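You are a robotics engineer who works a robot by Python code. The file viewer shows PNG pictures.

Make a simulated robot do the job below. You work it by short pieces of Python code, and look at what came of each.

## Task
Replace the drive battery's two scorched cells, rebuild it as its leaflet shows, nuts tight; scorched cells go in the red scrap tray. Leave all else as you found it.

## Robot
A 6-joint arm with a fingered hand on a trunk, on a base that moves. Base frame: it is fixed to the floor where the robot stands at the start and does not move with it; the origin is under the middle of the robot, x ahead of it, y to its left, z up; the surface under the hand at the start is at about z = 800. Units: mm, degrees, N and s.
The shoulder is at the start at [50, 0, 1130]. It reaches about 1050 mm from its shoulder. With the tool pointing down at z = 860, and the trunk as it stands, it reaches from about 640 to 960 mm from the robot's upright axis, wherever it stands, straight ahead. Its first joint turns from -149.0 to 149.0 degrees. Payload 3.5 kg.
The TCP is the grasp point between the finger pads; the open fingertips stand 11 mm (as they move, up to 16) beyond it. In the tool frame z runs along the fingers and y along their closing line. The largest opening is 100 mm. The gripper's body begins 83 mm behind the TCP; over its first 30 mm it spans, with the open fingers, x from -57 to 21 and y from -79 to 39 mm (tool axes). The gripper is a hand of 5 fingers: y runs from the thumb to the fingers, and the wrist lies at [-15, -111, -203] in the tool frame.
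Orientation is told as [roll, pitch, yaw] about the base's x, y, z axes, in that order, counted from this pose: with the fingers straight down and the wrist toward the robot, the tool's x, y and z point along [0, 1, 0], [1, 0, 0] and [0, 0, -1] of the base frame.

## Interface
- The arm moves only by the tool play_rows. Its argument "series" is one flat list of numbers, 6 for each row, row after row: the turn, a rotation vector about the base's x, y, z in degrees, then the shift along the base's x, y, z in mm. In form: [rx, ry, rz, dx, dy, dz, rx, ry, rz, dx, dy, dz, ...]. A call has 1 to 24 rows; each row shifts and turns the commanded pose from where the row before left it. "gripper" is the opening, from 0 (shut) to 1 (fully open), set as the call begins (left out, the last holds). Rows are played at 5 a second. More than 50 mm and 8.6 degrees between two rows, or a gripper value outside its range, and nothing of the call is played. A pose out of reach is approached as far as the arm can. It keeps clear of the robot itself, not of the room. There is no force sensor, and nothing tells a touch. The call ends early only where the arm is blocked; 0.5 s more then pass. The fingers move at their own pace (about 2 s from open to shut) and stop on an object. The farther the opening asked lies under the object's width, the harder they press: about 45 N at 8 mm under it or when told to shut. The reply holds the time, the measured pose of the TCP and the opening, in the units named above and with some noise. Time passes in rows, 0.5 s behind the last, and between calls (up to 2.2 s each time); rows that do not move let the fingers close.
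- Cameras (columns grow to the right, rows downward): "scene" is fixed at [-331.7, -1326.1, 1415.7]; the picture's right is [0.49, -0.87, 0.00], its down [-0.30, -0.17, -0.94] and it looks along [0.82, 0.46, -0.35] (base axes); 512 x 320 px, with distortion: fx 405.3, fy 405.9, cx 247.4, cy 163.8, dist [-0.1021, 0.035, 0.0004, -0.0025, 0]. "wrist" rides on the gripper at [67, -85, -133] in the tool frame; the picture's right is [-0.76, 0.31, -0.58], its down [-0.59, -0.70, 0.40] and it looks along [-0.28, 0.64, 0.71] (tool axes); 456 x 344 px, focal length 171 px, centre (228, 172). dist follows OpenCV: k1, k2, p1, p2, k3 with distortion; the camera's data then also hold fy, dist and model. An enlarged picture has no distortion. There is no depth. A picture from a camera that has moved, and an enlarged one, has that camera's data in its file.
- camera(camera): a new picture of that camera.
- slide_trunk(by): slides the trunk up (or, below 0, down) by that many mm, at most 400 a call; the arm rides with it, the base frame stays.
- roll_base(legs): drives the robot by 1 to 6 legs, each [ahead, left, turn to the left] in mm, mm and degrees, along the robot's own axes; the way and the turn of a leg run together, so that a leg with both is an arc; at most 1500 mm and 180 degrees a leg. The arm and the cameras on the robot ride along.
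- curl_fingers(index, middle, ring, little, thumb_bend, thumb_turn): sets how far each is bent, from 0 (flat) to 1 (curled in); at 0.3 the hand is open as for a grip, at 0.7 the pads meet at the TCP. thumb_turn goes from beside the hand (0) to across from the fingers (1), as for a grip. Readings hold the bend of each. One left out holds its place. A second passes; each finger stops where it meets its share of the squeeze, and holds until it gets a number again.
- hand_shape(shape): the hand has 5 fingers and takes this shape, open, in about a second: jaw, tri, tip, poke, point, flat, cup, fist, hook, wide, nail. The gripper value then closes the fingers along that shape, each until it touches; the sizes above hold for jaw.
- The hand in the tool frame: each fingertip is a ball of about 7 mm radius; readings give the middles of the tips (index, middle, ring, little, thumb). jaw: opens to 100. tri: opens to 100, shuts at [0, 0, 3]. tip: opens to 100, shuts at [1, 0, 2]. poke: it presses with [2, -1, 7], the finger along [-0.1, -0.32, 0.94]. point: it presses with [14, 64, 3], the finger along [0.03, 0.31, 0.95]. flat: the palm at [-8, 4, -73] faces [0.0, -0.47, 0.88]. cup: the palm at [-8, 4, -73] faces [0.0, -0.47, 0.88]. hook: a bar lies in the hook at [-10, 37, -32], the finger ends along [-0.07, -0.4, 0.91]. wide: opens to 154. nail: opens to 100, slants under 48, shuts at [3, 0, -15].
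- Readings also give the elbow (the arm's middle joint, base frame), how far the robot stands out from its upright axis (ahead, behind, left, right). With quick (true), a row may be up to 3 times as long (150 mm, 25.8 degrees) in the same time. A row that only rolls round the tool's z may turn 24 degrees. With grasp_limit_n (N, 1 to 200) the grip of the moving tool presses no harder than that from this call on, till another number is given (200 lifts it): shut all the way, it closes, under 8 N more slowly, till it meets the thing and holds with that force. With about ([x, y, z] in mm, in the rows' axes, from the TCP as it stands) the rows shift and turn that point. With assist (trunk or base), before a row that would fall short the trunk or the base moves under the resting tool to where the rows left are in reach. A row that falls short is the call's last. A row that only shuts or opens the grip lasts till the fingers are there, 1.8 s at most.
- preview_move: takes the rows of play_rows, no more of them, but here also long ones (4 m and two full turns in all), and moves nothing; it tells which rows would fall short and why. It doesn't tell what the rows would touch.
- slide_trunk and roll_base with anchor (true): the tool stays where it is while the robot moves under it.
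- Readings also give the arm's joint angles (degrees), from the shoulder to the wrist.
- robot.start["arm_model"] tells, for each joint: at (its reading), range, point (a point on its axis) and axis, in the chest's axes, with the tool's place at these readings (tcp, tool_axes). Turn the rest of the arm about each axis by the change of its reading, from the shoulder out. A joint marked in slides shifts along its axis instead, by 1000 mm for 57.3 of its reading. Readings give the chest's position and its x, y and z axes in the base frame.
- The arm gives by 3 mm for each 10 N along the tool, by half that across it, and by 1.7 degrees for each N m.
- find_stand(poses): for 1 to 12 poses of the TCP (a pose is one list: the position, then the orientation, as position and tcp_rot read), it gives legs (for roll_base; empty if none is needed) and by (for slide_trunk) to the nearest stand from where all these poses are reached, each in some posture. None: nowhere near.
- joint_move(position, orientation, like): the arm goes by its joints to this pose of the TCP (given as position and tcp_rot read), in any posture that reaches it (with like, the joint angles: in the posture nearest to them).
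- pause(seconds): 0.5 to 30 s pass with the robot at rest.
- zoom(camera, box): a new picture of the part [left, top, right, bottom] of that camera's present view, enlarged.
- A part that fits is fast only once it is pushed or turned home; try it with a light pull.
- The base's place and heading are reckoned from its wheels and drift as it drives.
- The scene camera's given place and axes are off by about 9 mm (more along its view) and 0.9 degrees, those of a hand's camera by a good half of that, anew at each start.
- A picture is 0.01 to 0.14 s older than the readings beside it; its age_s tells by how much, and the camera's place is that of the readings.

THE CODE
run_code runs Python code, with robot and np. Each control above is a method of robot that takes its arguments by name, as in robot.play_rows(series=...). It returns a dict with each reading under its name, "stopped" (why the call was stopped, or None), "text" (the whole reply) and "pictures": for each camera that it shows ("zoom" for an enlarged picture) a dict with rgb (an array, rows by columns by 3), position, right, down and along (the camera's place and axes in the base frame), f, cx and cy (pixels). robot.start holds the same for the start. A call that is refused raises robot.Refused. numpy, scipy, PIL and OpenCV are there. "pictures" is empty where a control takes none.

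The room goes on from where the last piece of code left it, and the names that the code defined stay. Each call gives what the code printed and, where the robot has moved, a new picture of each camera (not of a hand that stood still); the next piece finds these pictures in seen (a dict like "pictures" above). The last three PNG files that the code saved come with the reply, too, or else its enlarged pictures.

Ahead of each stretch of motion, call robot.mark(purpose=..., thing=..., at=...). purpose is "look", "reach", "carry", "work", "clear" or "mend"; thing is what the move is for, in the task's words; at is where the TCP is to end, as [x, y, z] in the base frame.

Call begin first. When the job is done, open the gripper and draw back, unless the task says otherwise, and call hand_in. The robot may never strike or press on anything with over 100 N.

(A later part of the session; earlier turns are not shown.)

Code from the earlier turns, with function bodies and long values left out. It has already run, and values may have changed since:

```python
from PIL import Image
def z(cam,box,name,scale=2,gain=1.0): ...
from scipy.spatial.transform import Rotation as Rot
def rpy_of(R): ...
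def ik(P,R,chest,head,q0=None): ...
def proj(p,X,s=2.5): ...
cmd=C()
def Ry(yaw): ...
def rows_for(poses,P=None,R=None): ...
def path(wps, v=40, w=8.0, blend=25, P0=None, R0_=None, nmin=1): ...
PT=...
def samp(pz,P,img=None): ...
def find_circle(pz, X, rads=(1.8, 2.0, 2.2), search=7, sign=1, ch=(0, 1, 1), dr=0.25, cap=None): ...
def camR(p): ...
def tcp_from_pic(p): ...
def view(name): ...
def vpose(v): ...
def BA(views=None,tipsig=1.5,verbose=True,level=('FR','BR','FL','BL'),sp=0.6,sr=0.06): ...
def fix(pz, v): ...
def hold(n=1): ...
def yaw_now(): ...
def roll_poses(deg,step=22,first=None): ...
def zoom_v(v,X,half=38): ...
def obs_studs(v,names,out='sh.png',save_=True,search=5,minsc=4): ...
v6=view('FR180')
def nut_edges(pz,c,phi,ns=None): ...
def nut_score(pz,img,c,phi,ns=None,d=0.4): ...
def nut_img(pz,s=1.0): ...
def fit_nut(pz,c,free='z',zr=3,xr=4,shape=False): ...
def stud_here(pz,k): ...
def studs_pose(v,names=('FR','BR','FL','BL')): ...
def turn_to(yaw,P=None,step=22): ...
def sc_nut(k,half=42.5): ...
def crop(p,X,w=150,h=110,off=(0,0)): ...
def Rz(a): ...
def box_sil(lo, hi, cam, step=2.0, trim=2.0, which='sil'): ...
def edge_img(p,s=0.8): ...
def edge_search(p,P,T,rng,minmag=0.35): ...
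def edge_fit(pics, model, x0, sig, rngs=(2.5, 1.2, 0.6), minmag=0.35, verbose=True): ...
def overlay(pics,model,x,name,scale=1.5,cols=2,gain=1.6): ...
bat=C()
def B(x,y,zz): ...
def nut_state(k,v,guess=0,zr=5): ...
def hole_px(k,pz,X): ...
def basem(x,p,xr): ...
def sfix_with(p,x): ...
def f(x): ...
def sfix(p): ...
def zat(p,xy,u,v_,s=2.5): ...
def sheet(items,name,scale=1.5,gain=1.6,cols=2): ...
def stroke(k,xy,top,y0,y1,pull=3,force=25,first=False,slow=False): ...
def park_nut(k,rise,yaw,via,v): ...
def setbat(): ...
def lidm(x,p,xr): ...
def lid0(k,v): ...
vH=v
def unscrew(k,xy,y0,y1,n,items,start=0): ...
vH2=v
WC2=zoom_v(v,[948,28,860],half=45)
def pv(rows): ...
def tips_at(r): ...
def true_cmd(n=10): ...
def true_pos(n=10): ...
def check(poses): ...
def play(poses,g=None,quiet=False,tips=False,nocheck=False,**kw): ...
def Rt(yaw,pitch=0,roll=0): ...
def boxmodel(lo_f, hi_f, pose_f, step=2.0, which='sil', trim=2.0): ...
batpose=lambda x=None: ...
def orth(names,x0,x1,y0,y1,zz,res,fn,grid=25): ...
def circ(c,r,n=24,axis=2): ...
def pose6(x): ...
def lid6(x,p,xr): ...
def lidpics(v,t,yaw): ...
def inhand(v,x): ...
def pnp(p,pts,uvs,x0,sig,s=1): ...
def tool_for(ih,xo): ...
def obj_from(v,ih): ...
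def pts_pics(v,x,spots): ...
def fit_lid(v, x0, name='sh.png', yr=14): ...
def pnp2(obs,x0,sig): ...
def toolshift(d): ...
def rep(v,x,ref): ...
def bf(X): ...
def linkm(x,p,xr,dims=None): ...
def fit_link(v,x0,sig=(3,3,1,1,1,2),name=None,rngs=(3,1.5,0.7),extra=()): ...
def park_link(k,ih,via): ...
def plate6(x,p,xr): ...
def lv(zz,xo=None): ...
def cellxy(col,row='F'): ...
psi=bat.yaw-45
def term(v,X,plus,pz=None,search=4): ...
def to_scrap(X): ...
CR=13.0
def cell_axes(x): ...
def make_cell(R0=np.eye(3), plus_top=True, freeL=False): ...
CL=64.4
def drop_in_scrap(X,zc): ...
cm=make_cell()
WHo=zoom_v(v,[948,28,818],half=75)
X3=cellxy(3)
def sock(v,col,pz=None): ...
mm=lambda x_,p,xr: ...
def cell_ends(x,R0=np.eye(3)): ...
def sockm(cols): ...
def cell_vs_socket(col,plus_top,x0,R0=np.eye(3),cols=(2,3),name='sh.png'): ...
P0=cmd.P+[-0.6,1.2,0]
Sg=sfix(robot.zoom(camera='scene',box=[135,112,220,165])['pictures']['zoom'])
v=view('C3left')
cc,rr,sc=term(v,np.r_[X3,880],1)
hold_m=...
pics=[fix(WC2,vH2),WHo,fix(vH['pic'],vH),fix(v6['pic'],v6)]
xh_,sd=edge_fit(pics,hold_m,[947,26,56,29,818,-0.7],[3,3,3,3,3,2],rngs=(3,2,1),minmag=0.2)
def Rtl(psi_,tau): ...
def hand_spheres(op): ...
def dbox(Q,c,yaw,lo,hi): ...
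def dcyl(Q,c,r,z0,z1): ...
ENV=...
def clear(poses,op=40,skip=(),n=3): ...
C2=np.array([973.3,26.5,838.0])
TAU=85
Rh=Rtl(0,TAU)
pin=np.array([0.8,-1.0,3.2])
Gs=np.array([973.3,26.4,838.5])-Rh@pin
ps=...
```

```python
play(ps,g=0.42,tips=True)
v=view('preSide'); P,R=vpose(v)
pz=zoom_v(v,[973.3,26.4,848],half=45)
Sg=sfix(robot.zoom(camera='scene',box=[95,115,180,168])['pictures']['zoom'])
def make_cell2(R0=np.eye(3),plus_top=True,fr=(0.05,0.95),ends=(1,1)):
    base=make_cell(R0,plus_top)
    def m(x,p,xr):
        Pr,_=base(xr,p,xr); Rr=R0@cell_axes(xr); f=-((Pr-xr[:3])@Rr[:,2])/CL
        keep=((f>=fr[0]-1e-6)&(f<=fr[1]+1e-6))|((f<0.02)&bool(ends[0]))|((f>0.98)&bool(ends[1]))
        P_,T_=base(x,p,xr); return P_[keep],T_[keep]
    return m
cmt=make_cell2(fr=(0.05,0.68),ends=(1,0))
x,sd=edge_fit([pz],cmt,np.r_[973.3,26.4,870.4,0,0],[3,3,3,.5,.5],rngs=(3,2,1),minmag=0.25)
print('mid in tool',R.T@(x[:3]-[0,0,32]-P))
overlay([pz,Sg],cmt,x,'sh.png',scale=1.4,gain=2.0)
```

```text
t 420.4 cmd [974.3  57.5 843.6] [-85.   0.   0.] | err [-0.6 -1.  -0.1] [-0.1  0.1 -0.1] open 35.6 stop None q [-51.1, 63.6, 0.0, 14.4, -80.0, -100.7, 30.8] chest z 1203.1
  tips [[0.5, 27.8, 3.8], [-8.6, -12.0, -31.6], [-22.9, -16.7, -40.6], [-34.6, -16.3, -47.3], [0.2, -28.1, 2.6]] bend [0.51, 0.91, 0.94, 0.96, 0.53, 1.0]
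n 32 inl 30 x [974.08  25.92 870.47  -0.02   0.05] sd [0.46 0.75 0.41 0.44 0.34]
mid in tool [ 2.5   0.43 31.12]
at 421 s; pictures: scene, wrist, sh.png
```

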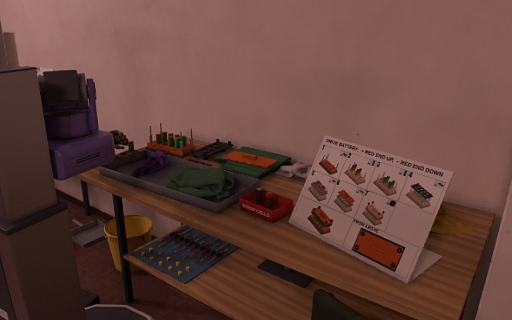

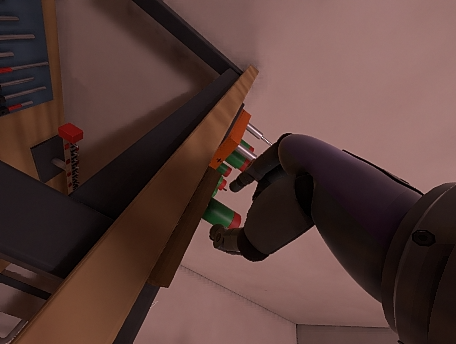

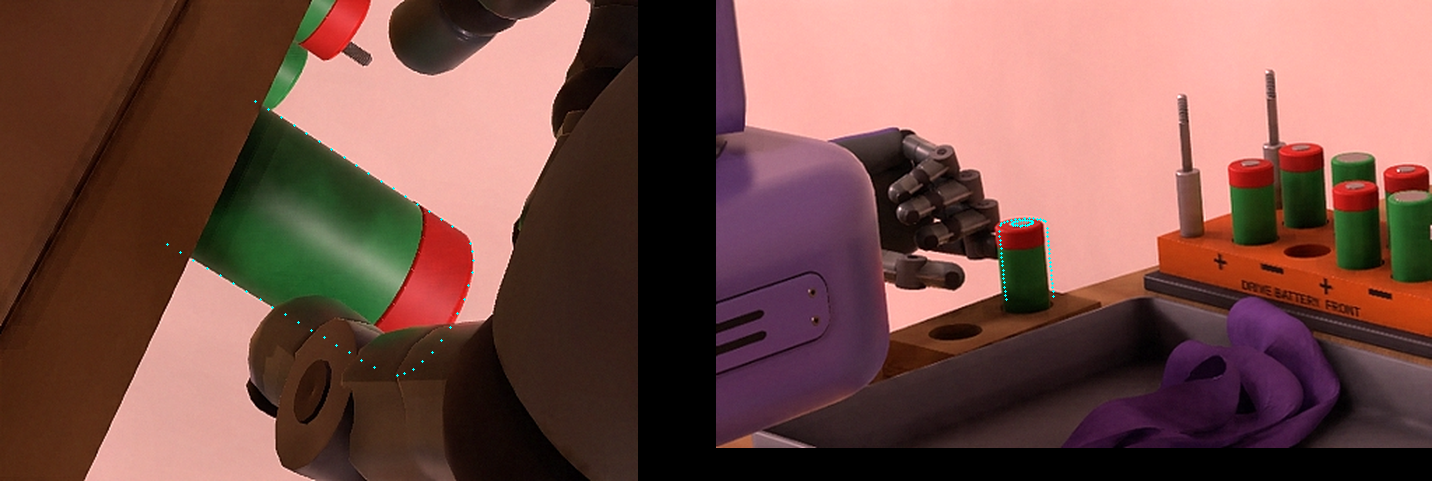

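```python
ENV.pop('spare')
Gs=Gs+[0.3,0,0]
play([(Gs+[0,d,dz],Rh) for d,dz in ((20,2.5),(9,0.8),(2.5,0),(0,0))],quiet=True)
play(hold(1),g=0,grasp_limit_n=16,tips=True)
piv=Gs+Rh@pin
def about(pt,R): return (np.array(pt,float)-R@pin,R)
robot.mark(purpose='work',thing='spare cell',at=[970,26,839])
ps=hold(2)+[about(piv+[0,0,d],Rh) for d in (2,7,15,24)]
taus=[81,73,65,57,49,41,33,25,17,9,1,-5]
ps+=[about(piv+[-3*(i+1)/12,0,30 if i<10 else (27,22)[i-10]],Rtl(0,t)) for i,t in enumerate(taus)]
clear(ps,op=26); play(ps,tips=True)
v=view('flatHover'); P,R=vpose(v)
Rly=Rot.from_euler('x',90,degrees=True).as_matrix()   # z (to the red end) along -y
cml=make_cell(Rly,True); pt=P+R@pin
pz=zoom_v(v,pt,half=55); Sg=sfix(robot.zoom(camera='scene',box=[95,115,180,168])['pictures']['zoom'])
x,sd=edge_fit([pz],cml,np.r_[pt+[0,-32,0],0,0],[3,3,1.5,4,4],rngs=(3,2,1),minmag=0.25); print(cell_ends(x,Rly),pt)
overlay([pz,Sg],cml,x,'sh.png',scale=1.4,gain=2.0)
```

```text
t 425.8 cmd [974.6  29.5 839.6] [-85.   0.   0.] | err [-0.8  0.7 -0.1] [ 0.   0.1 -0.1] open 18.7 stop None q [-49.6, 62.6, 0.0, 13.5, -80.5, -99.1, 31.6] chest z 1203.2
  tips [[1.7, 17.4, 3.9], [-8.3, -15.2, -41.3], [-23.4, -18.9, -48.2], [-32.2, -18.0, -56.3], [0.0, -17.8, 3.2]] bend [0.61, 0.97, 0.98, 1.0, 0.62, 1.0]
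[('holder', (np.float64(7.2), 0, 7)), ('table', (np.float64(27.1), 0, 8)), ('tray', (np.float64(52.7), 17, 19))]
t 429.8 cmd [971.6  25.3 863.6] [5. 0. 0.] | err [ 0.9 -1.2 -0.1] [-0.2  0.3 -0.3] open 20.0 stop None q [-30.9, 74.0, 0.0, 1.0, -22.2, -41.7, 45.1] chest z 1202.4
  tips [[1.7, 17.4, 3.9], [-8.4, -15.1, -49.1], [-23.0, -20.2, -55.4], [-32.2, -16.9, -63.5], [0.8, -17.3, 2.9]] bend [0.61, 1.0, 1.0, 1.0, 0.62, 1.0]
n 46 inl 37 x [971.42  -7.54 862.09  -1.64  -2.04] sd [0.69 0.25 0.94 1.09 0.77]
(array([971.42,  -7.54, 862.09]), array([973.71,  56.79, 860.26])) [970.93  25.6  860.67]
at 430 s; pictures: scene, wrist, sh.png
```

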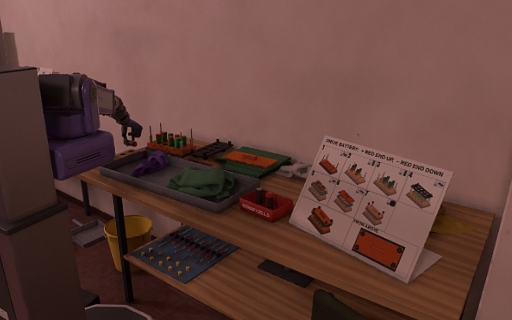

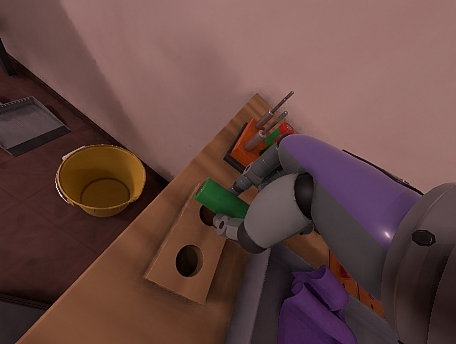

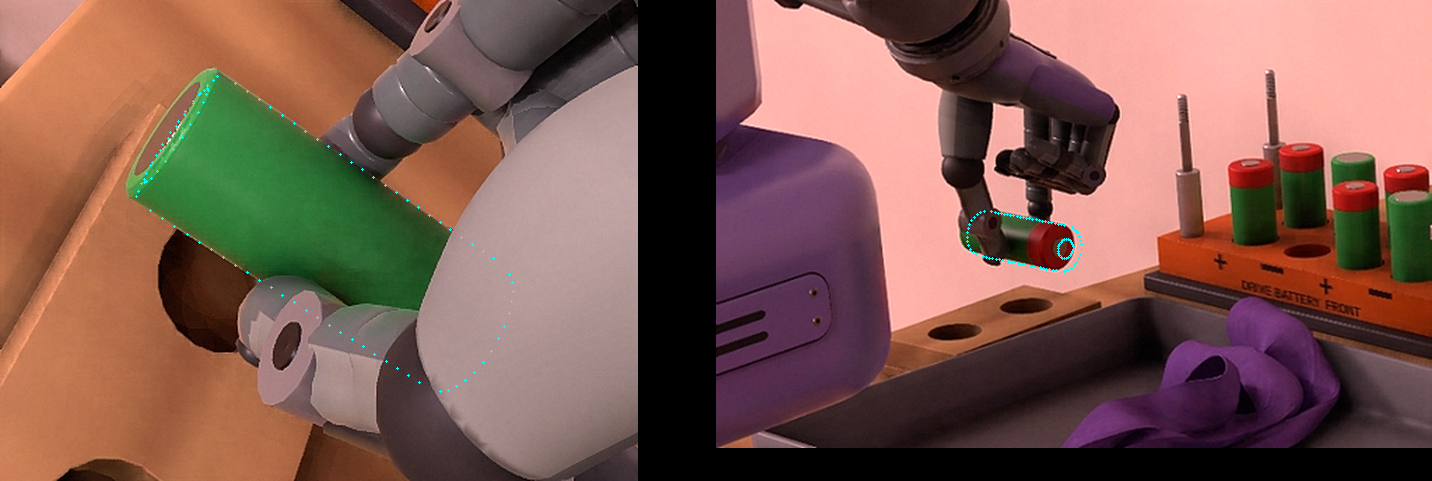

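```python
Rv=Rtl(0,-5); pl=np.array([970.5,25.0,836.0])
play([about(pl+[0,0,d],Rv) for d in (15,7,2.5,0.3,-0.7)])
v=view('flatDown'); v['load']=1; pz=zoom_v(v,pl,half=55)
x,sd=edge_fit([pz],cml,np.r_[971.5,-4,836,0,0],[3,3,.3,.5,4],rngs=(1.5,1,.8),minmag=0.25); print(cell_ends(x,Rly))
overlay([pz],cml,x,'sh.png',scale=1.4,gain=2.0)
```

```text
t 431.2 cmd [971.5  23.9 838.4] [5. 0. 0.] | err [-0.1 -0.6 -0.3] [-0.3  0.3 -0.3] open 20.0 stop None q [-30.9, 71.3, 0.0, 1.4, -23.5, -39.1, 46.7] chest z 1202.4
n 71 inl 53 x [971.46  -4.57 836.03  -0.47  -0.88] sd [0.22 0.08 0.25 0.29 0.24]
(array([971.46,  -4.57, 836.03]), array([972.45,  59.82, 835.5 ]))
at 431 s; pictures: scene, wrist, sh.png
```

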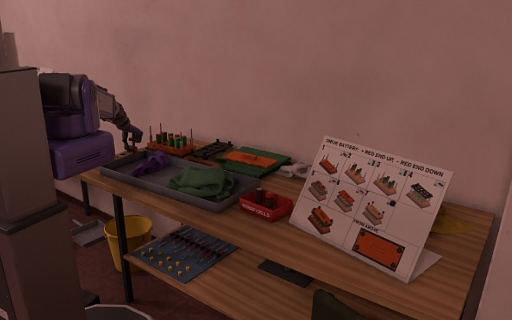

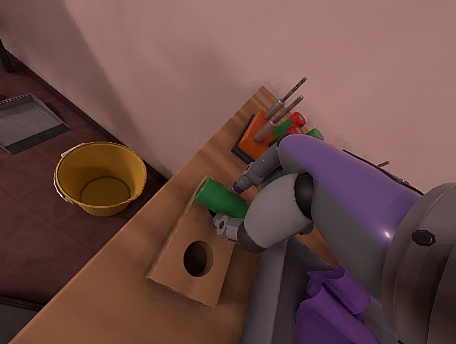

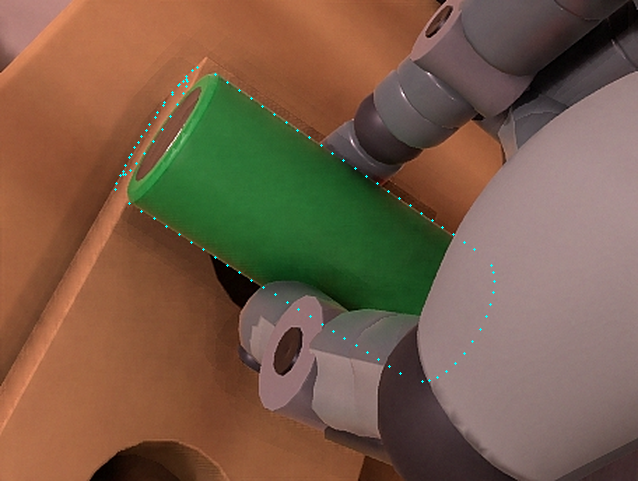

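```python
import inspect
v=view('cell_flat2'); v['load']=1
Image.fromarray(np.clip(np.asarray(v['pic']['rgb'])*1.5,0,255).astype('uint8')).resize((1140,860),Image.LANCZOS).save('w.png')
sp=robot.camera(camera='scene')['pictures']['scene']
u,v_=proj(robot.start['pictures']['scene'],[1000,0,850],1); print(u,v_)
S=z('scene',[u-45,v_-32,u+45,v_+24],'s.png',scale=2,gain=1.2)
print(pin,CL,CR,psi,TAU); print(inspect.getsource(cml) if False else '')
```

```text
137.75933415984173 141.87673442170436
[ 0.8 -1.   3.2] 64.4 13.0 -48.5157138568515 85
at 431 s; pictures: w.png, s.png
```

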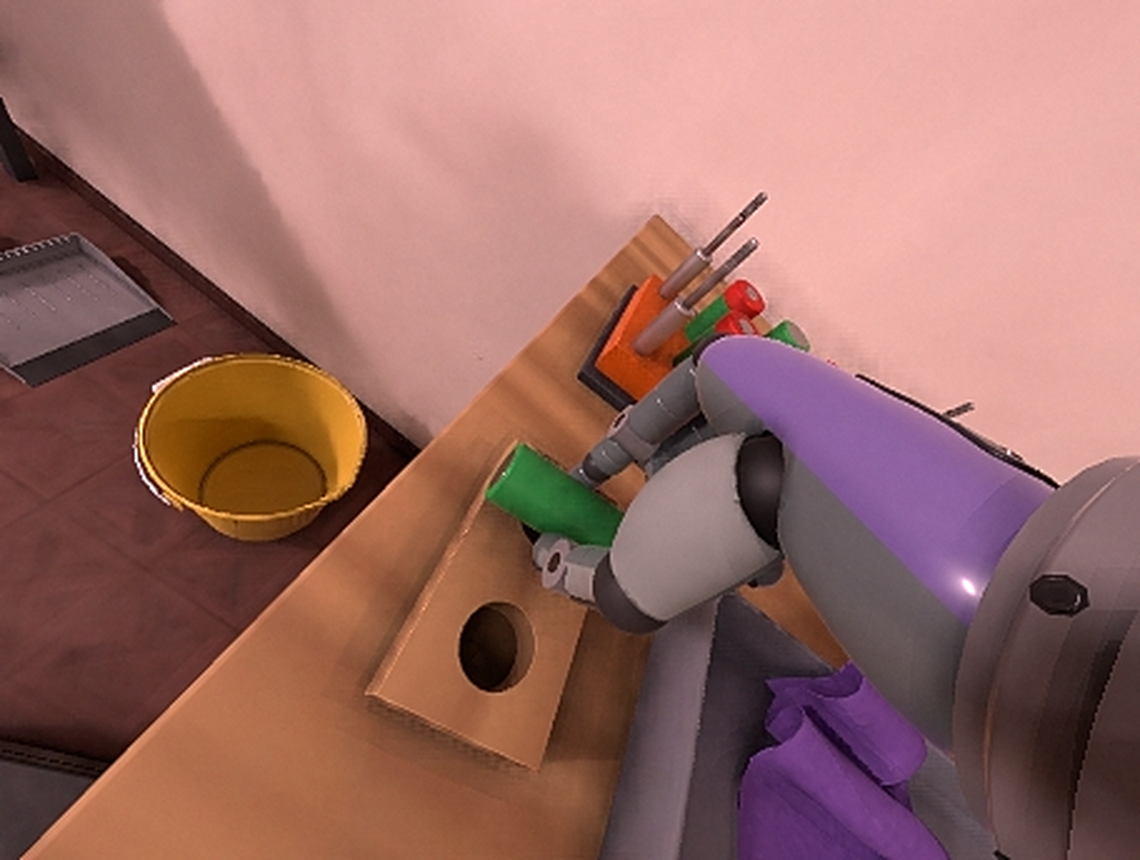

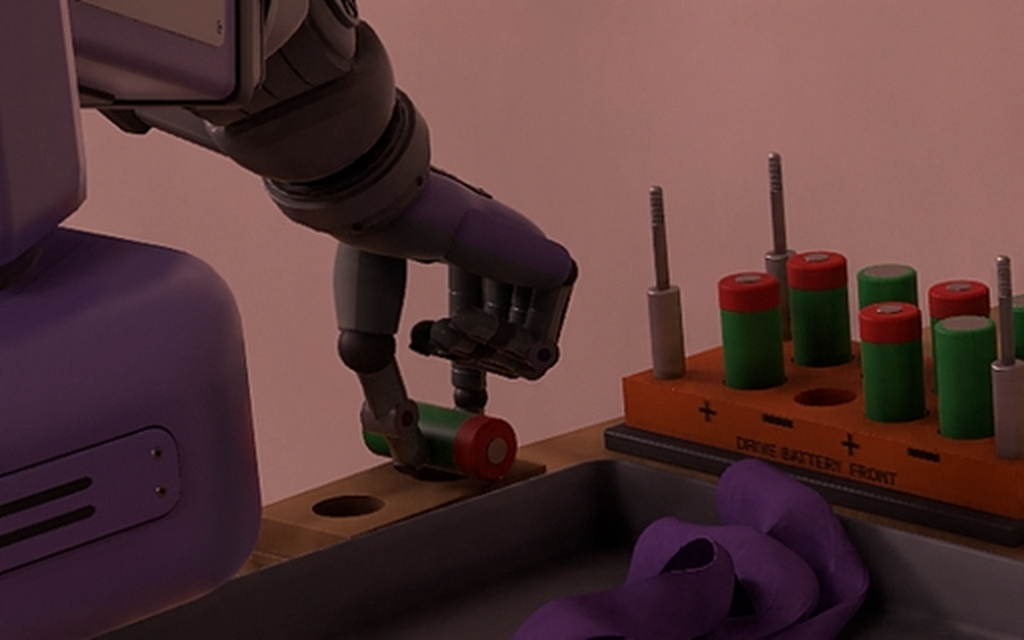

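```python
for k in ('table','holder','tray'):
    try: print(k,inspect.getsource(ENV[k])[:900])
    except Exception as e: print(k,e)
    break
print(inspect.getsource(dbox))
pt0=cmd.P+cmd.R@pin; print('pinch now',pt0)
# measure the cell again
x0=np.array([971.7,58,836,0,0]); 
pz=zoom_v(v,np.array([971.7,40,836]),half=40)
Rly_=Rly
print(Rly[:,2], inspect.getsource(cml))
```

```text
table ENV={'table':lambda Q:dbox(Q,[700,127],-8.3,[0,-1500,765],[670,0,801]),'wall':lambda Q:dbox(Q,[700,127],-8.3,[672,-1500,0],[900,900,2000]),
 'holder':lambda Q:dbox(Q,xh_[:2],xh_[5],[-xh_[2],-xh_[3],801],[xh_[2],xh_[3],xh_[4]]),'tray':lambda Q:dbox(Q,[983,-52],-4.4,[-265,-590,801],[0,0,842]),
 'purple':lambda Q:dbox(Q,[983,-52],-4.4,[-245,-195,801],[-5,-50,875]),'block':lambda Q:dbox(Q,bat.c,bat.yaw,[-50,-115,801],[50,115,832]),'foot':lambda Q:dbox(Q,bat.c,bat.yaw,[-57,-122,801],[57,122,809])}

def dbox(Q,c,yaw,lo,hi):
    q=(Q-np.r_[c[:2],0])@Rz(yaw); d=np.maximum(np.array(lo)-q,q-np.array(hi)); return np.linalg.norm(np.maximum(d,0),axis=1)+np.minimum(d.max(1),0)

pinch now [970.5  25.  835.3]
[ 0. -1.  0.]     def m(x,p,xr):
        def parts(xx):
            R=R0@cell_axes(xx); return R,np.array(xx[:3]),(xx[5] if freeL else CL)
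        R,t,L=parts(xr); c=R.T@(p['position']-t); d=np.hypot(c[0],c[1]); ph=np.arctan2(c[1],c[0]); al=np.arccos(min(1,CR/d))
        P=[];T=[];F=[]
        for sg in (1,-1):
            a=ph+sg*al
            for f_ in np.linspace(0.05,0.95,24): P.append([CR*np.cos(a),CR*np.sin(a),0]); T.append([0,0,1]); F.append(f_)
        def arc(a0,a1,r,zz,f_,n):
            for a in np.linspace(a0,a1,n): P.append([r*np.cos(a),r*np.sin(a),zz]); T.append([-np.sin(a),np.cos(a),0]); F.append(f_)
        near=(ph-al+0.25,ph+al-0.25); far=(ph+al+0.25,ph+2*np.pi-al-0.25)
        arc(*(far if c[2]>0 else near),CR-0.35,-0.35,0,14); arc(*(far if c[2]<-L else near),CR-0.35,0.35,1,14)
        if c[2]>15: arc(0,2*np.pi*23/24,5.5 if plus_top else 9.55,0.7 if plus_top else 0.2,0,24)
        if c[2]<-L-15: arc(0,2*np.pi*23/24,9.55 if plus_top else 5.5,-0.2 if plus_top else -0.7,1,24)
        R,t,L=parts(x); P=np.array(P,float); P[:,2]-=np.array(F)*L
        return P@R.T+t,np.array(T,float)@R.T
at 431 s; pictures: 813_zoom.png
```

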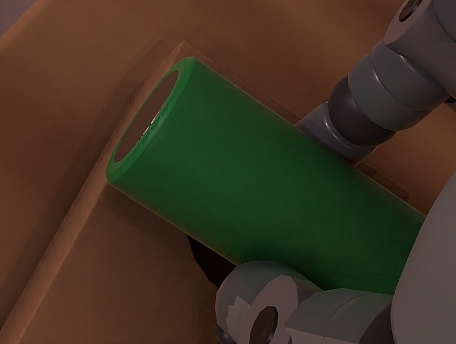

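```python
Rpy=Rot.from_euler('x',-90,degrees=True).as_matrix(); print(Rpy[:,2])
mb=make_cell2(Rpy,False,fr=(0.05,0.4),ends=(1,0))
xb,sd=edge_fit([pz],mb,[971.5,57.5,836,0,0],[2,3,0.3,0.5,3],rngs=(2,1.2,.7),minmag=0.25)
overlay([pz],mb,xb,'sh.png',scale=2,gain=2.0)
print(cell_ends(xb,Rpy))
taus=np.linspace(-5,85,12)[1:]
ps=[about([970.8,25+(46.5-25)*min(1,(i+1)/9),836.3],Rtl(0,t_)) for i,t_ in enumerate(taus)]
clear(ps,op=42,n=5); print(check(ps)); print(ps[-1])
```

```text
[0. 1. 0.]
n 56 inl 51 x [972.15  57.73 836.01   0.91   0.26] sd [0.19 0.07 0.27 0.3  0.32]
(array([972.15,  57.73, 836.01]), array([971.86,  -6.66, 834.98]))
[('holder', (np.float64(5.9), 0, 5)), ('table', (np.float64(25.5), 10, 8)), ('tray', (np.float64(42.1), 0, 19)), ('purple', (np.float64(75.6), 0, 19)), ('studFL', (np.float64(76.6), 0, 2))]
True
(array([971.8 ,  49.62, 837.38]), array([[ 0.  ,  1.  ,  0.  ],
       [ 0.09,  0.  , -1.  ],
       [-1.  ,  0.  , -0.09]]))
at 431 s; pictures: scene, wrist, sh.png
```

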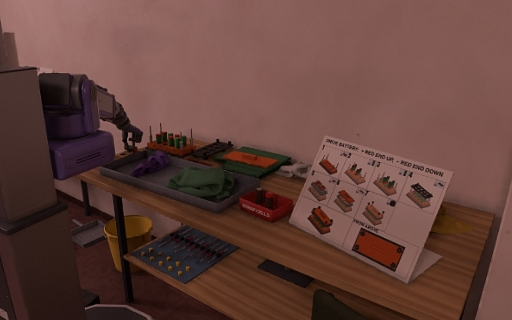

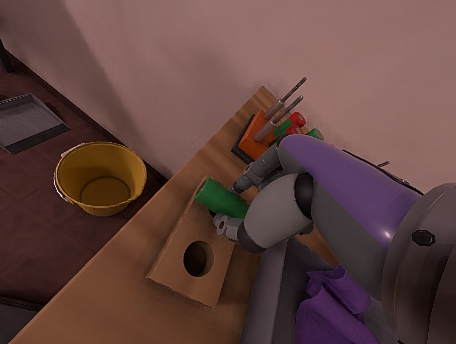

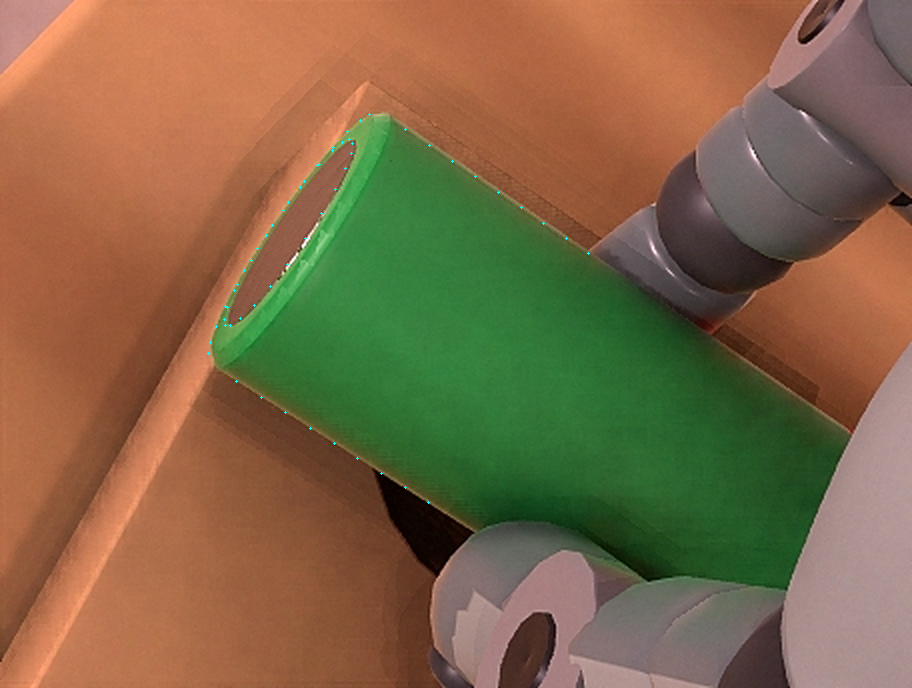

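```python
robot.mark(purpose='reach',thing='second new cell, at its bare end',at=[971.8,49.6,837.4])
wt=np.r_[0.5,np.ones(11),0.5]; s_=np.cumsum(wt)/wt.sum()
ps=[about([970.7+0.3*s,25+(46.5-25)*min(1,s*1.2),835.5+0.7*min(1,3*s)],Rtl(0,-5+90*s)) for s in s_]
play(hold(1)+ps,g=0.42,tips=True)
v=view('cell_end')
pz=zoom_v(v,np.array([972,40,836]),half=40)
xb2,sd=edge_fit([pz],mb,xb,[3,2,0.3,0.5,3],rngs=(3,1.5,.7),minmag=0.25)
overlay([pz],make_cell(Rpy,False),xb2,'sh.png',scale=2,gain=2.0)
P_,R_=vpose(v); print('in tool',R_.T@(xb2[:3]-P_), R_.T@(cell_ends(xb2,Rpy)[1]-P_))
S=z('scene',[u-50,v_-28,u+20,v_+16],'s.png',scale=2,gain=1.3)
```

```text
t 436.3 cmd [972.   49.6 837.3] [-85.   0.   0.] | err [ 0.6 -0.1 -0.6] [-0.  -0.2 -0.2] open 43.3 stop None q [-50.8, 62.9, 0.0, 14.3, -80.0, -100.3, 31.7] chest z 1203.1
  tips [[1.6, 27.7, 4.4], [-9.5, -11.6, -32.1], [-24.0, -16.5, -41.3], [-33.4, -15.9, -49.2], [0.1, -28.8, 2.5]] bend [0.52, 0.91, 0.94, 0.96, 0.53, 1.0]
n 50 inl 49 x [971.32  57.34 835.79   0.66   0.7 ] sd [0.28 0.44 0.2  0.38 0.48]
in tool [ 1.4  -1.23 -7.56] [-3.48 -1.77 56.65]
at 436 s; pictures: scene, wrist, sh.png, s.png
```

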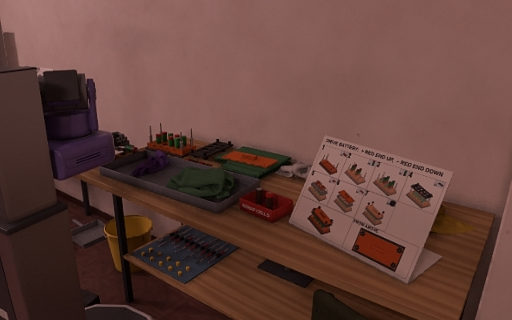

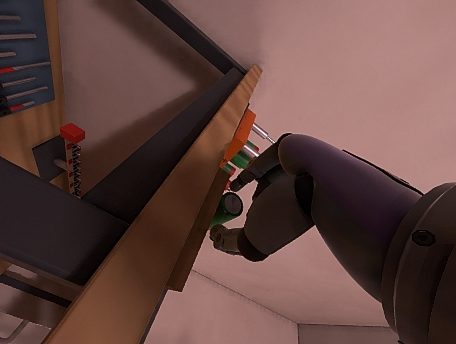

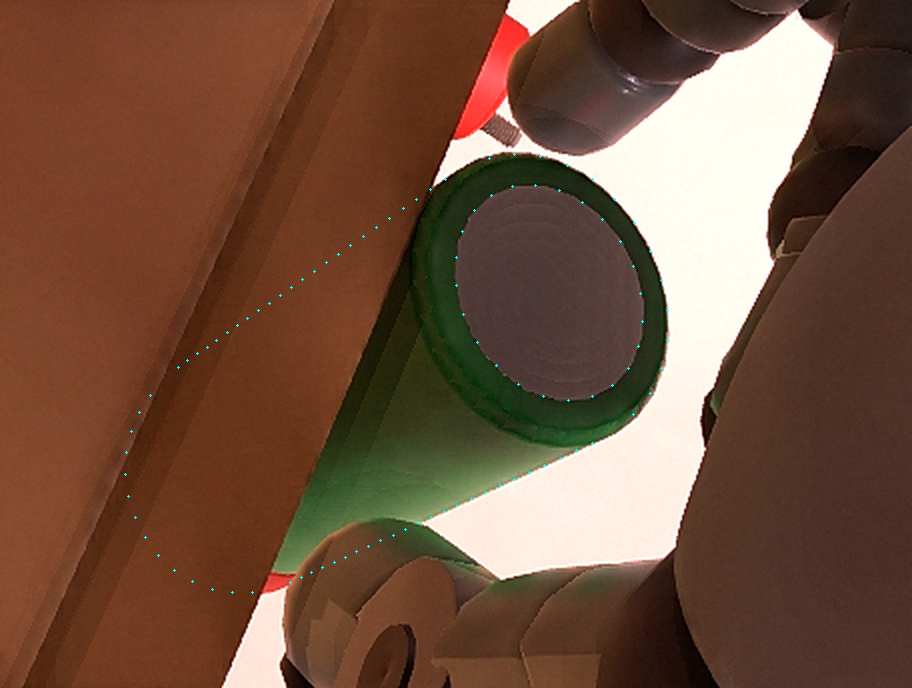

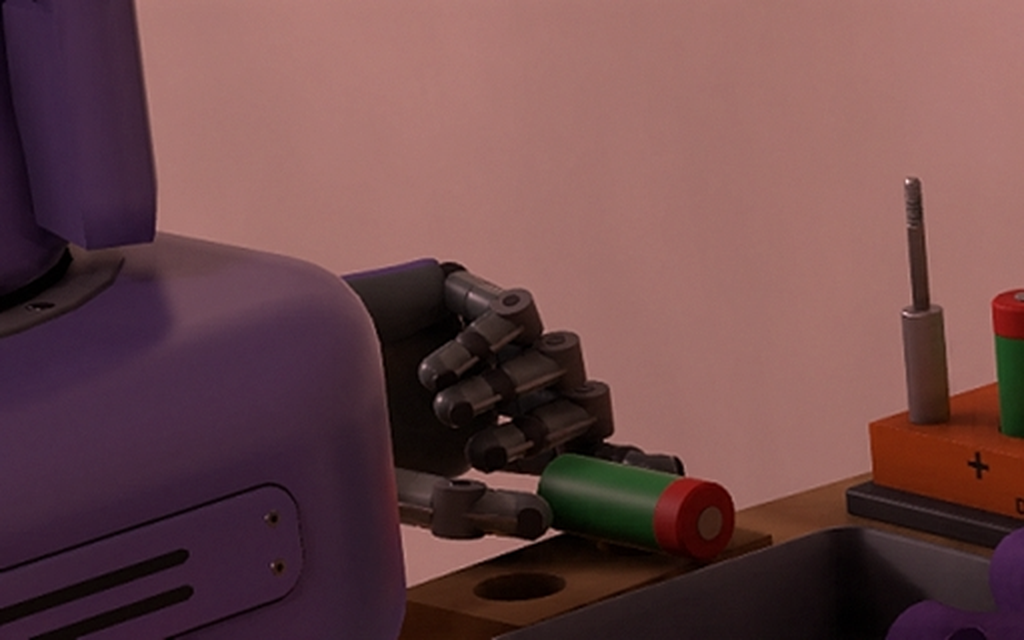

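```python
play(hold(3),g=0,grasp_limit_n=16,tips=True)
robot.mark(purpose='carry',thing='second new cell, red end down, to front socket 2',at=[*cellxy(2),915])
play([(cmd.P+[0,0,d],cmd.R) for d in (4,14,28)],tips=True)
v=view('cell_end_up'); v['load']=1
pz=zoom_v(v,np.array([972,35,864]),half=45)
xb3,sd=edge_fit([pz],make_cell(Rpy,False),xb2+[0,0,28,0,0],[3,2,2,6,3],rngs=(4,2,.8),minmag=0.25)
overlay([pz],make_cell(Rpy,False),xb3,'sh.png',scale=2,gain=1.6)
P_,R_=vpose(v); e=cell_ends(xb3,Rpy); print('in tool',R_.T@(e[0]-P_), R_.T@(e[1]-P_))
S=z('scene',[u-50,v_-28,u+20,v_+16],'s.png',scale=2,gain=1.3)
```

```text
t 438.5 cmd [972.   49.6 837.3] [-85.   0.   0.] | err [ 0.5 -0.4 -0.5] [-0.  -0.2 -0.2] open 18.7 stop None q [-50.8, 62.9, 0.0, 14.3, -80.0, -100.3, 31.7] chest z 1203.1
  tips [[1.1, 14.4, 2.0], [-8.0, -15.6, -44.5], [-22.9, -18.9, -51.4], [-32.0, -17.6, -59.4], [0.0, -19.8, 2.6]] bend [0.63, 0.98, 1.0, 1.0, 0.61, 1.0]
t 439.8 cmd [972.   49.6 865.3] [-85.   0.   0.] | err [ 0.8 -0.2  0.1] [ 0.2 -0.1 -0.2] open 18.8 stop None q [-50.7, 64.9, 0.0, 13.6, -80.3, -100.6, 29.7] chest z 1203.1
  tips [[1.1, 14.4, 2.0], [-7.2, -15.9, -47.5], [-23.0, -19.0, -54.7], [-31.5, -16.8, -61.8], [0.0, -19.8, 2.6]] bend [0.63, 1.0, 1.0, 1.0, 0.61, 1.0]
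n 93 inl 83 x [972.29  58.21 864.98   3.42   1.29] sd [0.25 0.36 0.17 0.14 0.16]
in tool [ 1.31 -0.64 -8.68] [-0.63 -1.84 55.68]
at 440 s; pictures: scene, wrist, sh.png, s.png
```

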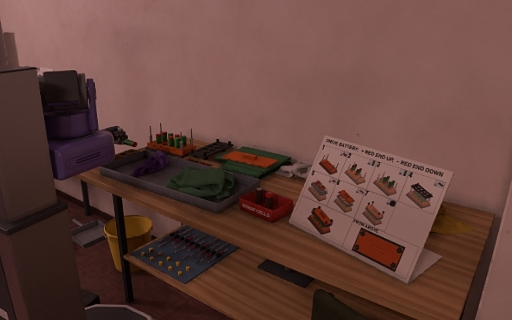

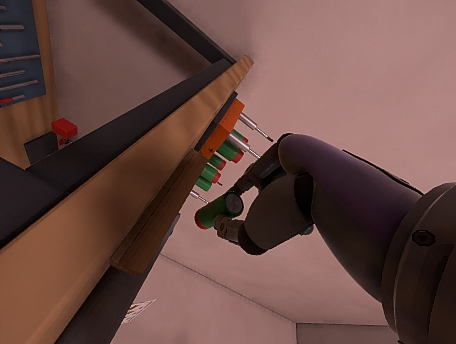

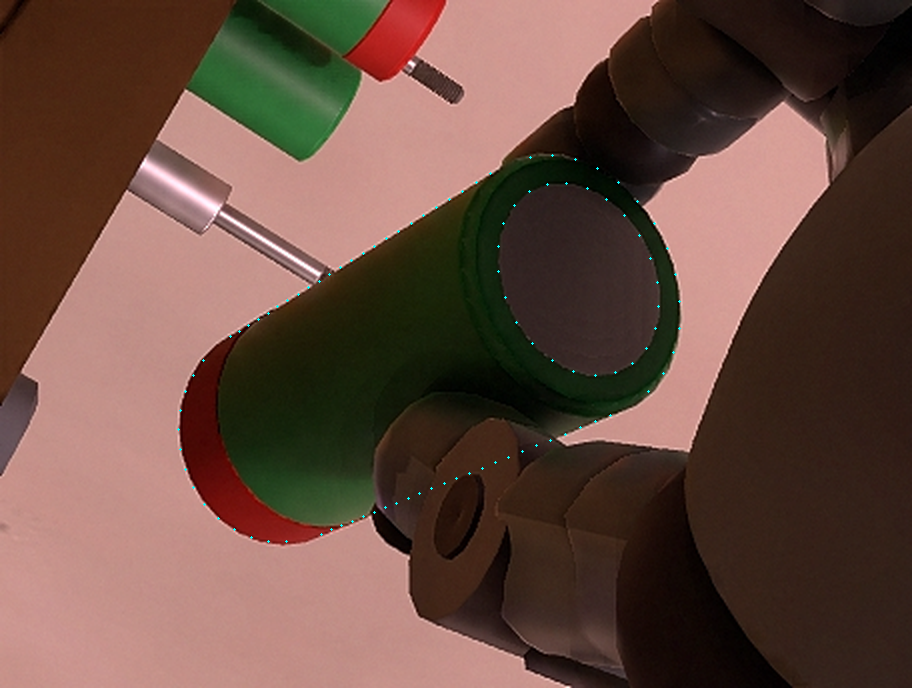

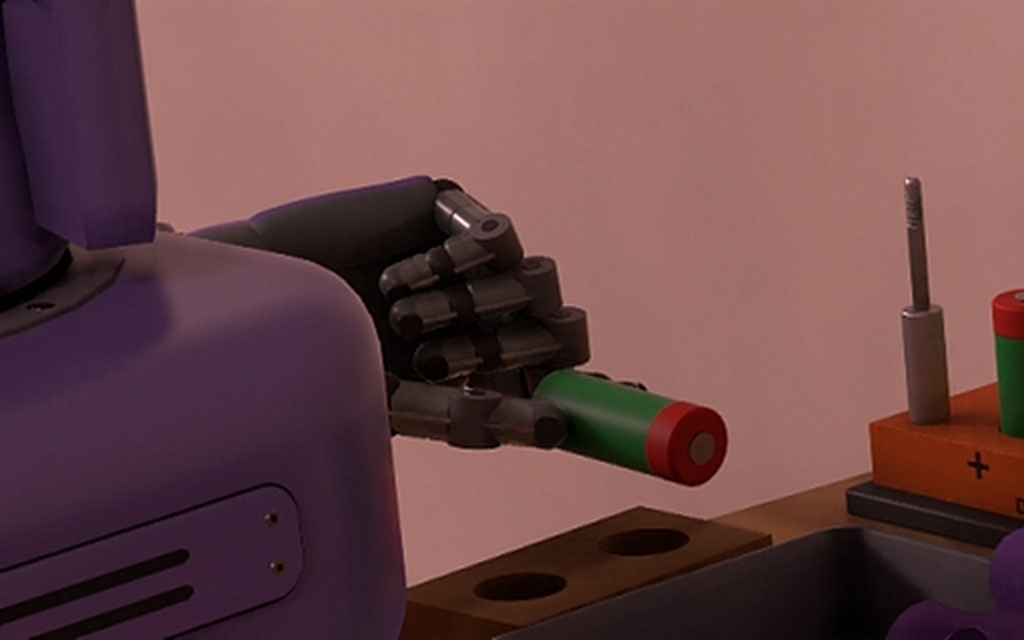

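```python
top_t=R_.T@(e[0]-P_); bot_t=R_.T@(e[1]-P_)
def cell_pose(botxyz,yaw,top_t,bot_t):
    a=(bot_t-top_t)/np.linalg.norm(bot_t-top_t); R=Ry(yaw); w=R@a
    rv=np.cross(w,[0,0,-1]); R=Rot.from_rotvec(rv/np.linalg.norm(rv)*np.arcsin(np.linalg.norm(rv))).as_matrix()@R
    return np.array(botxyz,float)-R@bot_t,R
def clear_cell(ps):
    res={}
    for i,(P,R) in enumerate(ps):
        Q=np.array([P+R@(top_t+(bot_t-top_t)*f) for f in np.linspace(0.1,0.9,6)])
        for k,f in ENV.items():
            d=(f(Q)-14.5).min()
            if k not in res or d<res[k][0]: res[k]=(round(d,1),i)
    print(sorted(res.items(),key=lambda a:a[1][0])[:5])
H2=cell_pose(np.r_[cellxy(2),843],psi,top_t,bot_t)
F2=cell_pose(B(-75,19,856),psi,top_t,bot_t)
ps=path([([990,35,900],Rtl(-8,50)),([1020,-15,918],Rtl(-30,14)),F2,(H2[0]+[-8,0,7],H2[1]),H2],v=32,w=8.2,blend=18)
print(len(ps)); clear(ps,op=24,n=5); clear_cell(ps); print(check(ps)); print(H2[0],rpy_of(H2[1]))
print(np.abs(rows_for(ps)).max(0), np.linalg.norm(rows_for(ps)[:,:3],axis=1).max())
```

```text
16
[('cell3F', (np.float64(17.6), 15, 0)), ('cell1F', (np.float64(18.0), 15, 5)), ('cell2B', (np.float64(18.2), 15, 0)), ('cell3B', (np.float64(25.6), 15, 0)), ('holder', (np.float64(37.9), 0, 5))]
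[('block', (np.float64(2.9), 15)), ('cell1F', (np.float64(14.5), 15)), ('cell2B', (np.float64(14.5), 15)), ('cell3F', (np.float64(14.5), 15)), ('holder', (np.float64(24.3), 0))]
True
[1111.41  -63.2   898.69] [  1.72  -1.06 -48.53]
[ 7.63  3.51  5.93 29.36 15.23  7.58] 7.8502387022512785
at 440 s; pictures: scene, wrist
```

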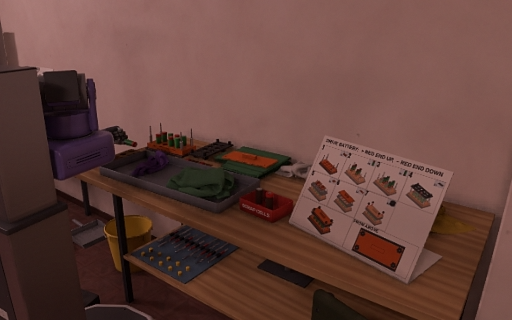

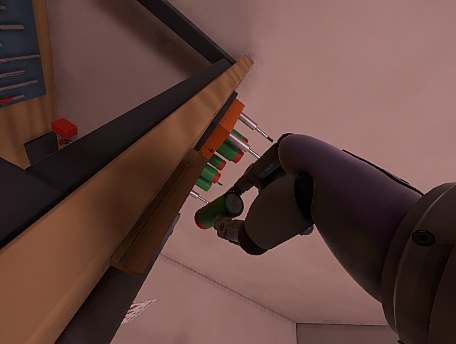

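```python
play(ps,tips=True)
x0=np.r_[cmd.P+cmd.R@top_t,0,0]
v,xc,need=cell_vs_socket(2,False,x0,cols=(2,))
print('tilt',xc[3:])
u2,v2=proj(robot.start['pictures']['scene'],np.r_[cellxy(2),865],1)
S=z('scene',[u2-42,v2-26,u2+42,v2+26],'s.png',scale=2,gain=1.4)
```

```text
t 443.7 cmd [1111.4  -63.2  898.7] [  1.7  -1.1 -48.5] | err [2.1 1.3 0.4] [-0.04  0.13 -0.07] open 18.7 stop None q [-24.7, 80.7, 0.0, 9.0, -38.1, -71.0, 83.5] chest z 1203.1
  tips [[1.1, 14.4, 2.0], [-7.2, -15.9, -47.5], [-22.7, -19.9, -55.0], [-31.5, -16.8, -61.8], [0.0, -19.8, 2.6]] bend [0.63, 1.0, 1.0, 1.0, 0.61, 1.0]
n 94 inl 76 x [1113.45  -60.77  907.48   -1.48    1.83] sd [0.06 0.3  0.32 0.19 0.11]
n 37 inl 18 x [-1.43  0.96 13.69 -0.  ] sd [0.07 0.14 0.04 0.1 ]
terminals [-1.6  0.6] sockets [-1.43  0.96] top [1113.45  -60.77  907.48] bottom [1111.39  -62.43  843.14] need [-1.24  1.31]
tilt [-1.48  1.83]
at 444 s; pictures: scene, wrist, sh.png, s.png
```

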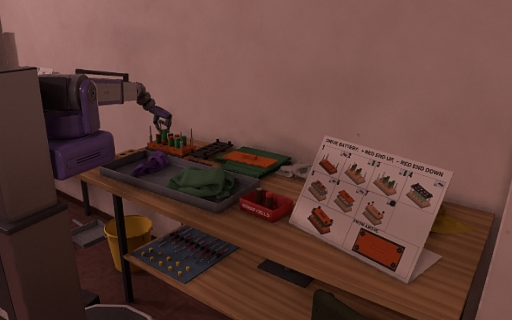

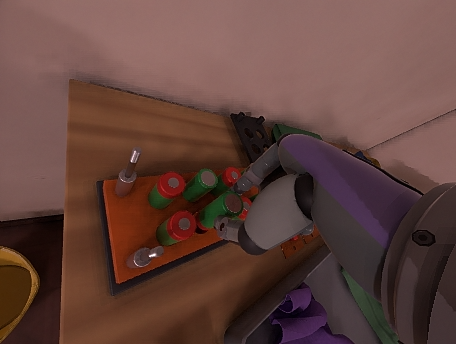

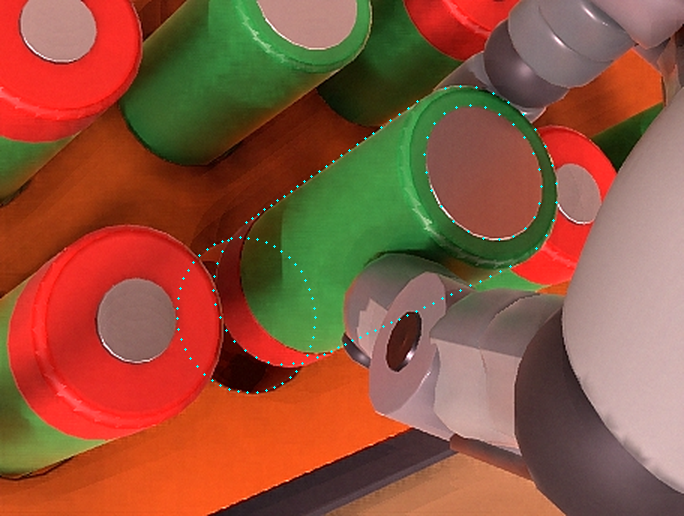

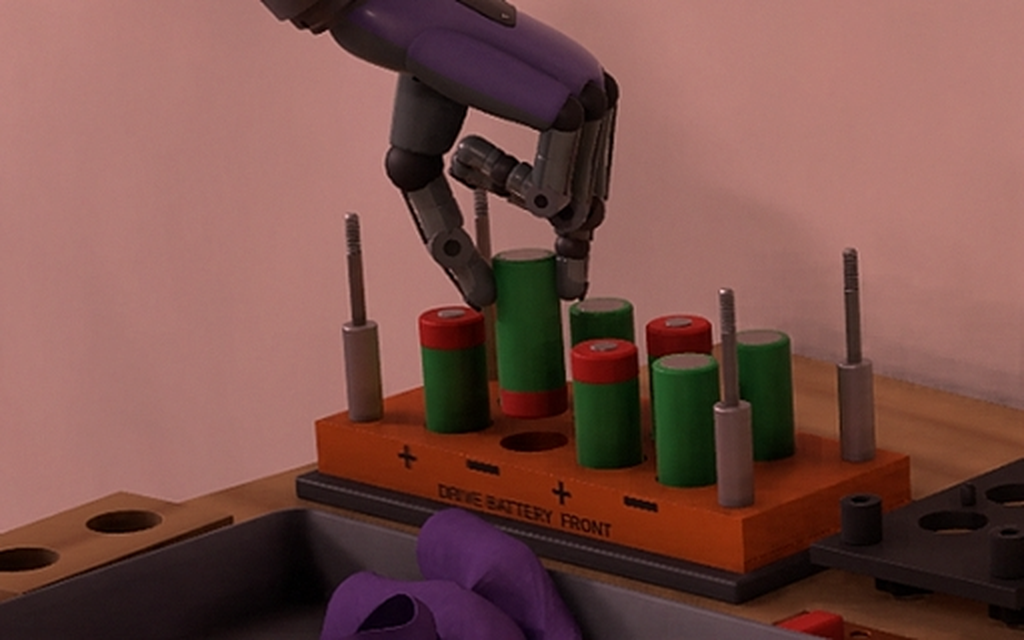

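```python
top,bot=cell_ends(xc); P_,R_=vpose(v)
Rc=Rot.from_rotvec([-xc[3],-xc[4],0],degrees=True).as_matrix()
Pn_=bot+Rc@(P_-bot)+np.r_[need,-8]; dP=Pn_-P_; print(dP)
play([(cmd.P+dP*0.6,Rc@cmd.R),(cmd.P+dP,Rc@cmd.R)])
v,xc,need=cell_vs_socket(2,False,np.r_[bot[:2]+need,top[2]-8,0,0],cols=(2,))
print('tilt',xc[3:])
S=z('scene',[u2-42,v2-26,u2+42,v2+26],'s.png',scale=2,gain=1.4)
```

```text
[-3.03 -0.13 -8.01]
t 444.6 cmd [1108.4  -63.3  890.7] [  4.1  -1.2 -48.6] | err [1.5 0.  1. ] [0.08 0.17 0.08] open 18.7 stop None q [-24.6, 79.8, 0.0, 8.4, -37.9, -68.3, 85.4] chest z 1203.1
n 89 inl 75 x [1109.63  -61.86  899.88    0.09    0.17] sd [0.07 0.29 0.34 0.2  0.11]
n 36 inl 21 x [-0.85 -0.22 13.77  0.02] sd [0.08 0.14 0.04 0.1 ]
terminals [-0.98  0.3 ] sockets [-0.85 -0.22] top [1109.63  -61.86  899.88] bottom [1109.45  -61.76  835.48] need [ 1.31 -0.1 ]
tilt [0.09 0.17]
at 445 s; pictures: scene, wrist, sh.png, s.png
```

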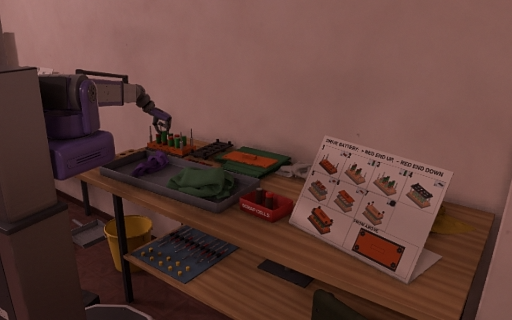

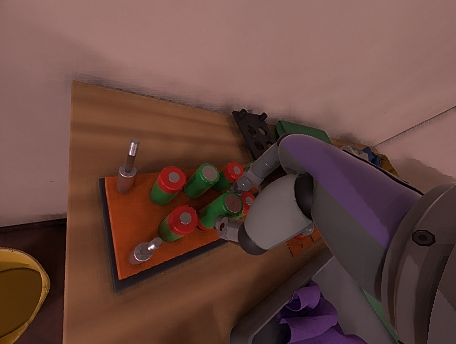

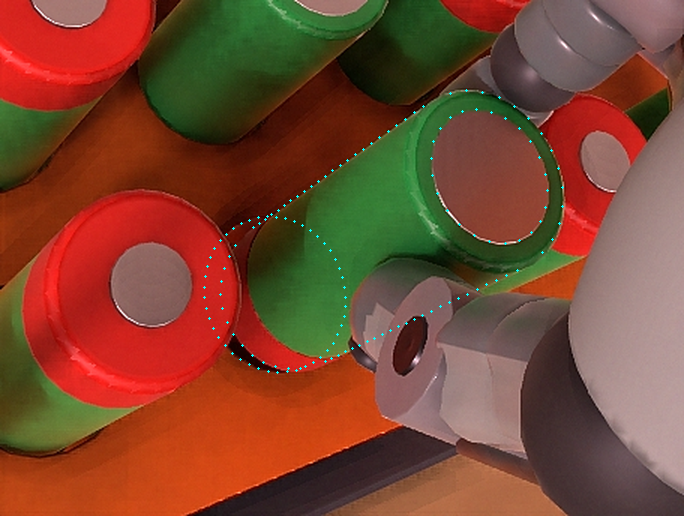

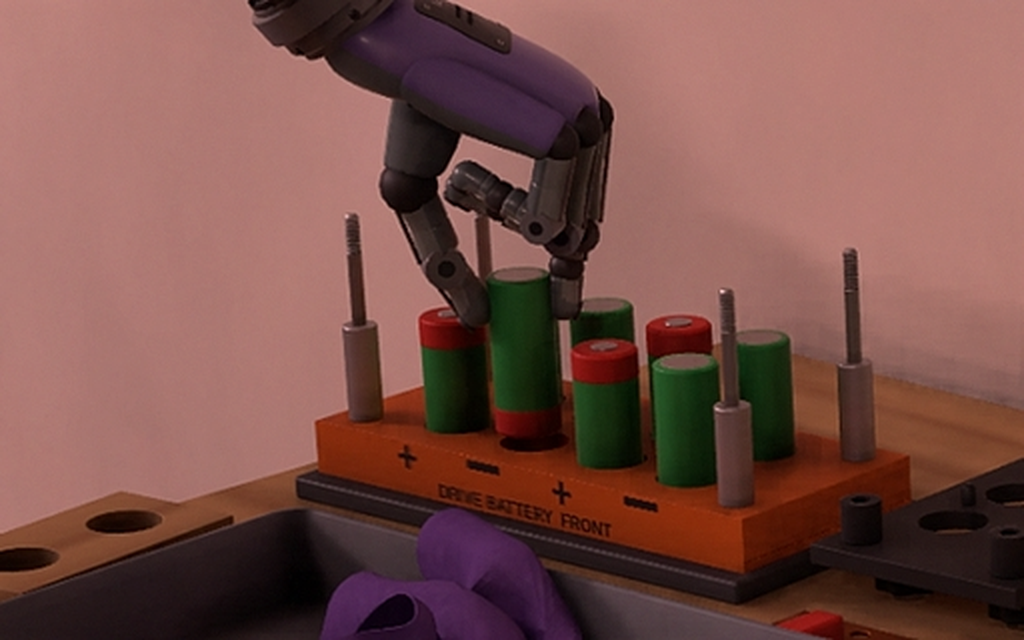

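```python
top,bot=cell_ends(xc)
play([(cmd.P+[1.3,-0.5,-1.2],cmd.R),(cmd.P+[1.3,-0.5,-3.5],cmd.R),(cmd.P+[1.3,-0.5,-6.5],cmd.R)])
v,xc,need=cell_vs_socket(2,False,np.r_[bot[:2]+[1.3,-0.5],top[2]-6.5,0,0],cols=(2,))
print('tilt',xc[3:])
S=z('scene',[u2-42,v2-26,u2+42,v2+26],'s.png',scale=2,gain=1.4)
```

```text
t 445.7 cmd [1109.7  -63.8  884.2] [  4.1  -1.2 -48.6] | err [ 0.1 -0.4 -0.4] [0.08 0.17 0.08] open 18.7 stop None q [-24.5, 79.2, 0.0, 8.4, -38.1, -67.8, 85.7] chest z 1203.1
n 83 inl 75 x [1109.64  -62.71  893.18    0.34   -0.61] sd [0.07 0.28 0.33 0.23 0.11]
n 41 inl 29 x [-0.87  0.27 13.67 -0.01] sd [0.06 0.11 0.04 0.1 ]
terminals [-1.12  0.07] sockets [-0.87  0.27] top [1109.64  -62.71  893.18] bottom [1110.33  -62.33  828.78] need [0.34 0.61]
tilt [ 0.34 -0.61]
at 446 s; pictures: scene, wrist, sh.png, s.png
```

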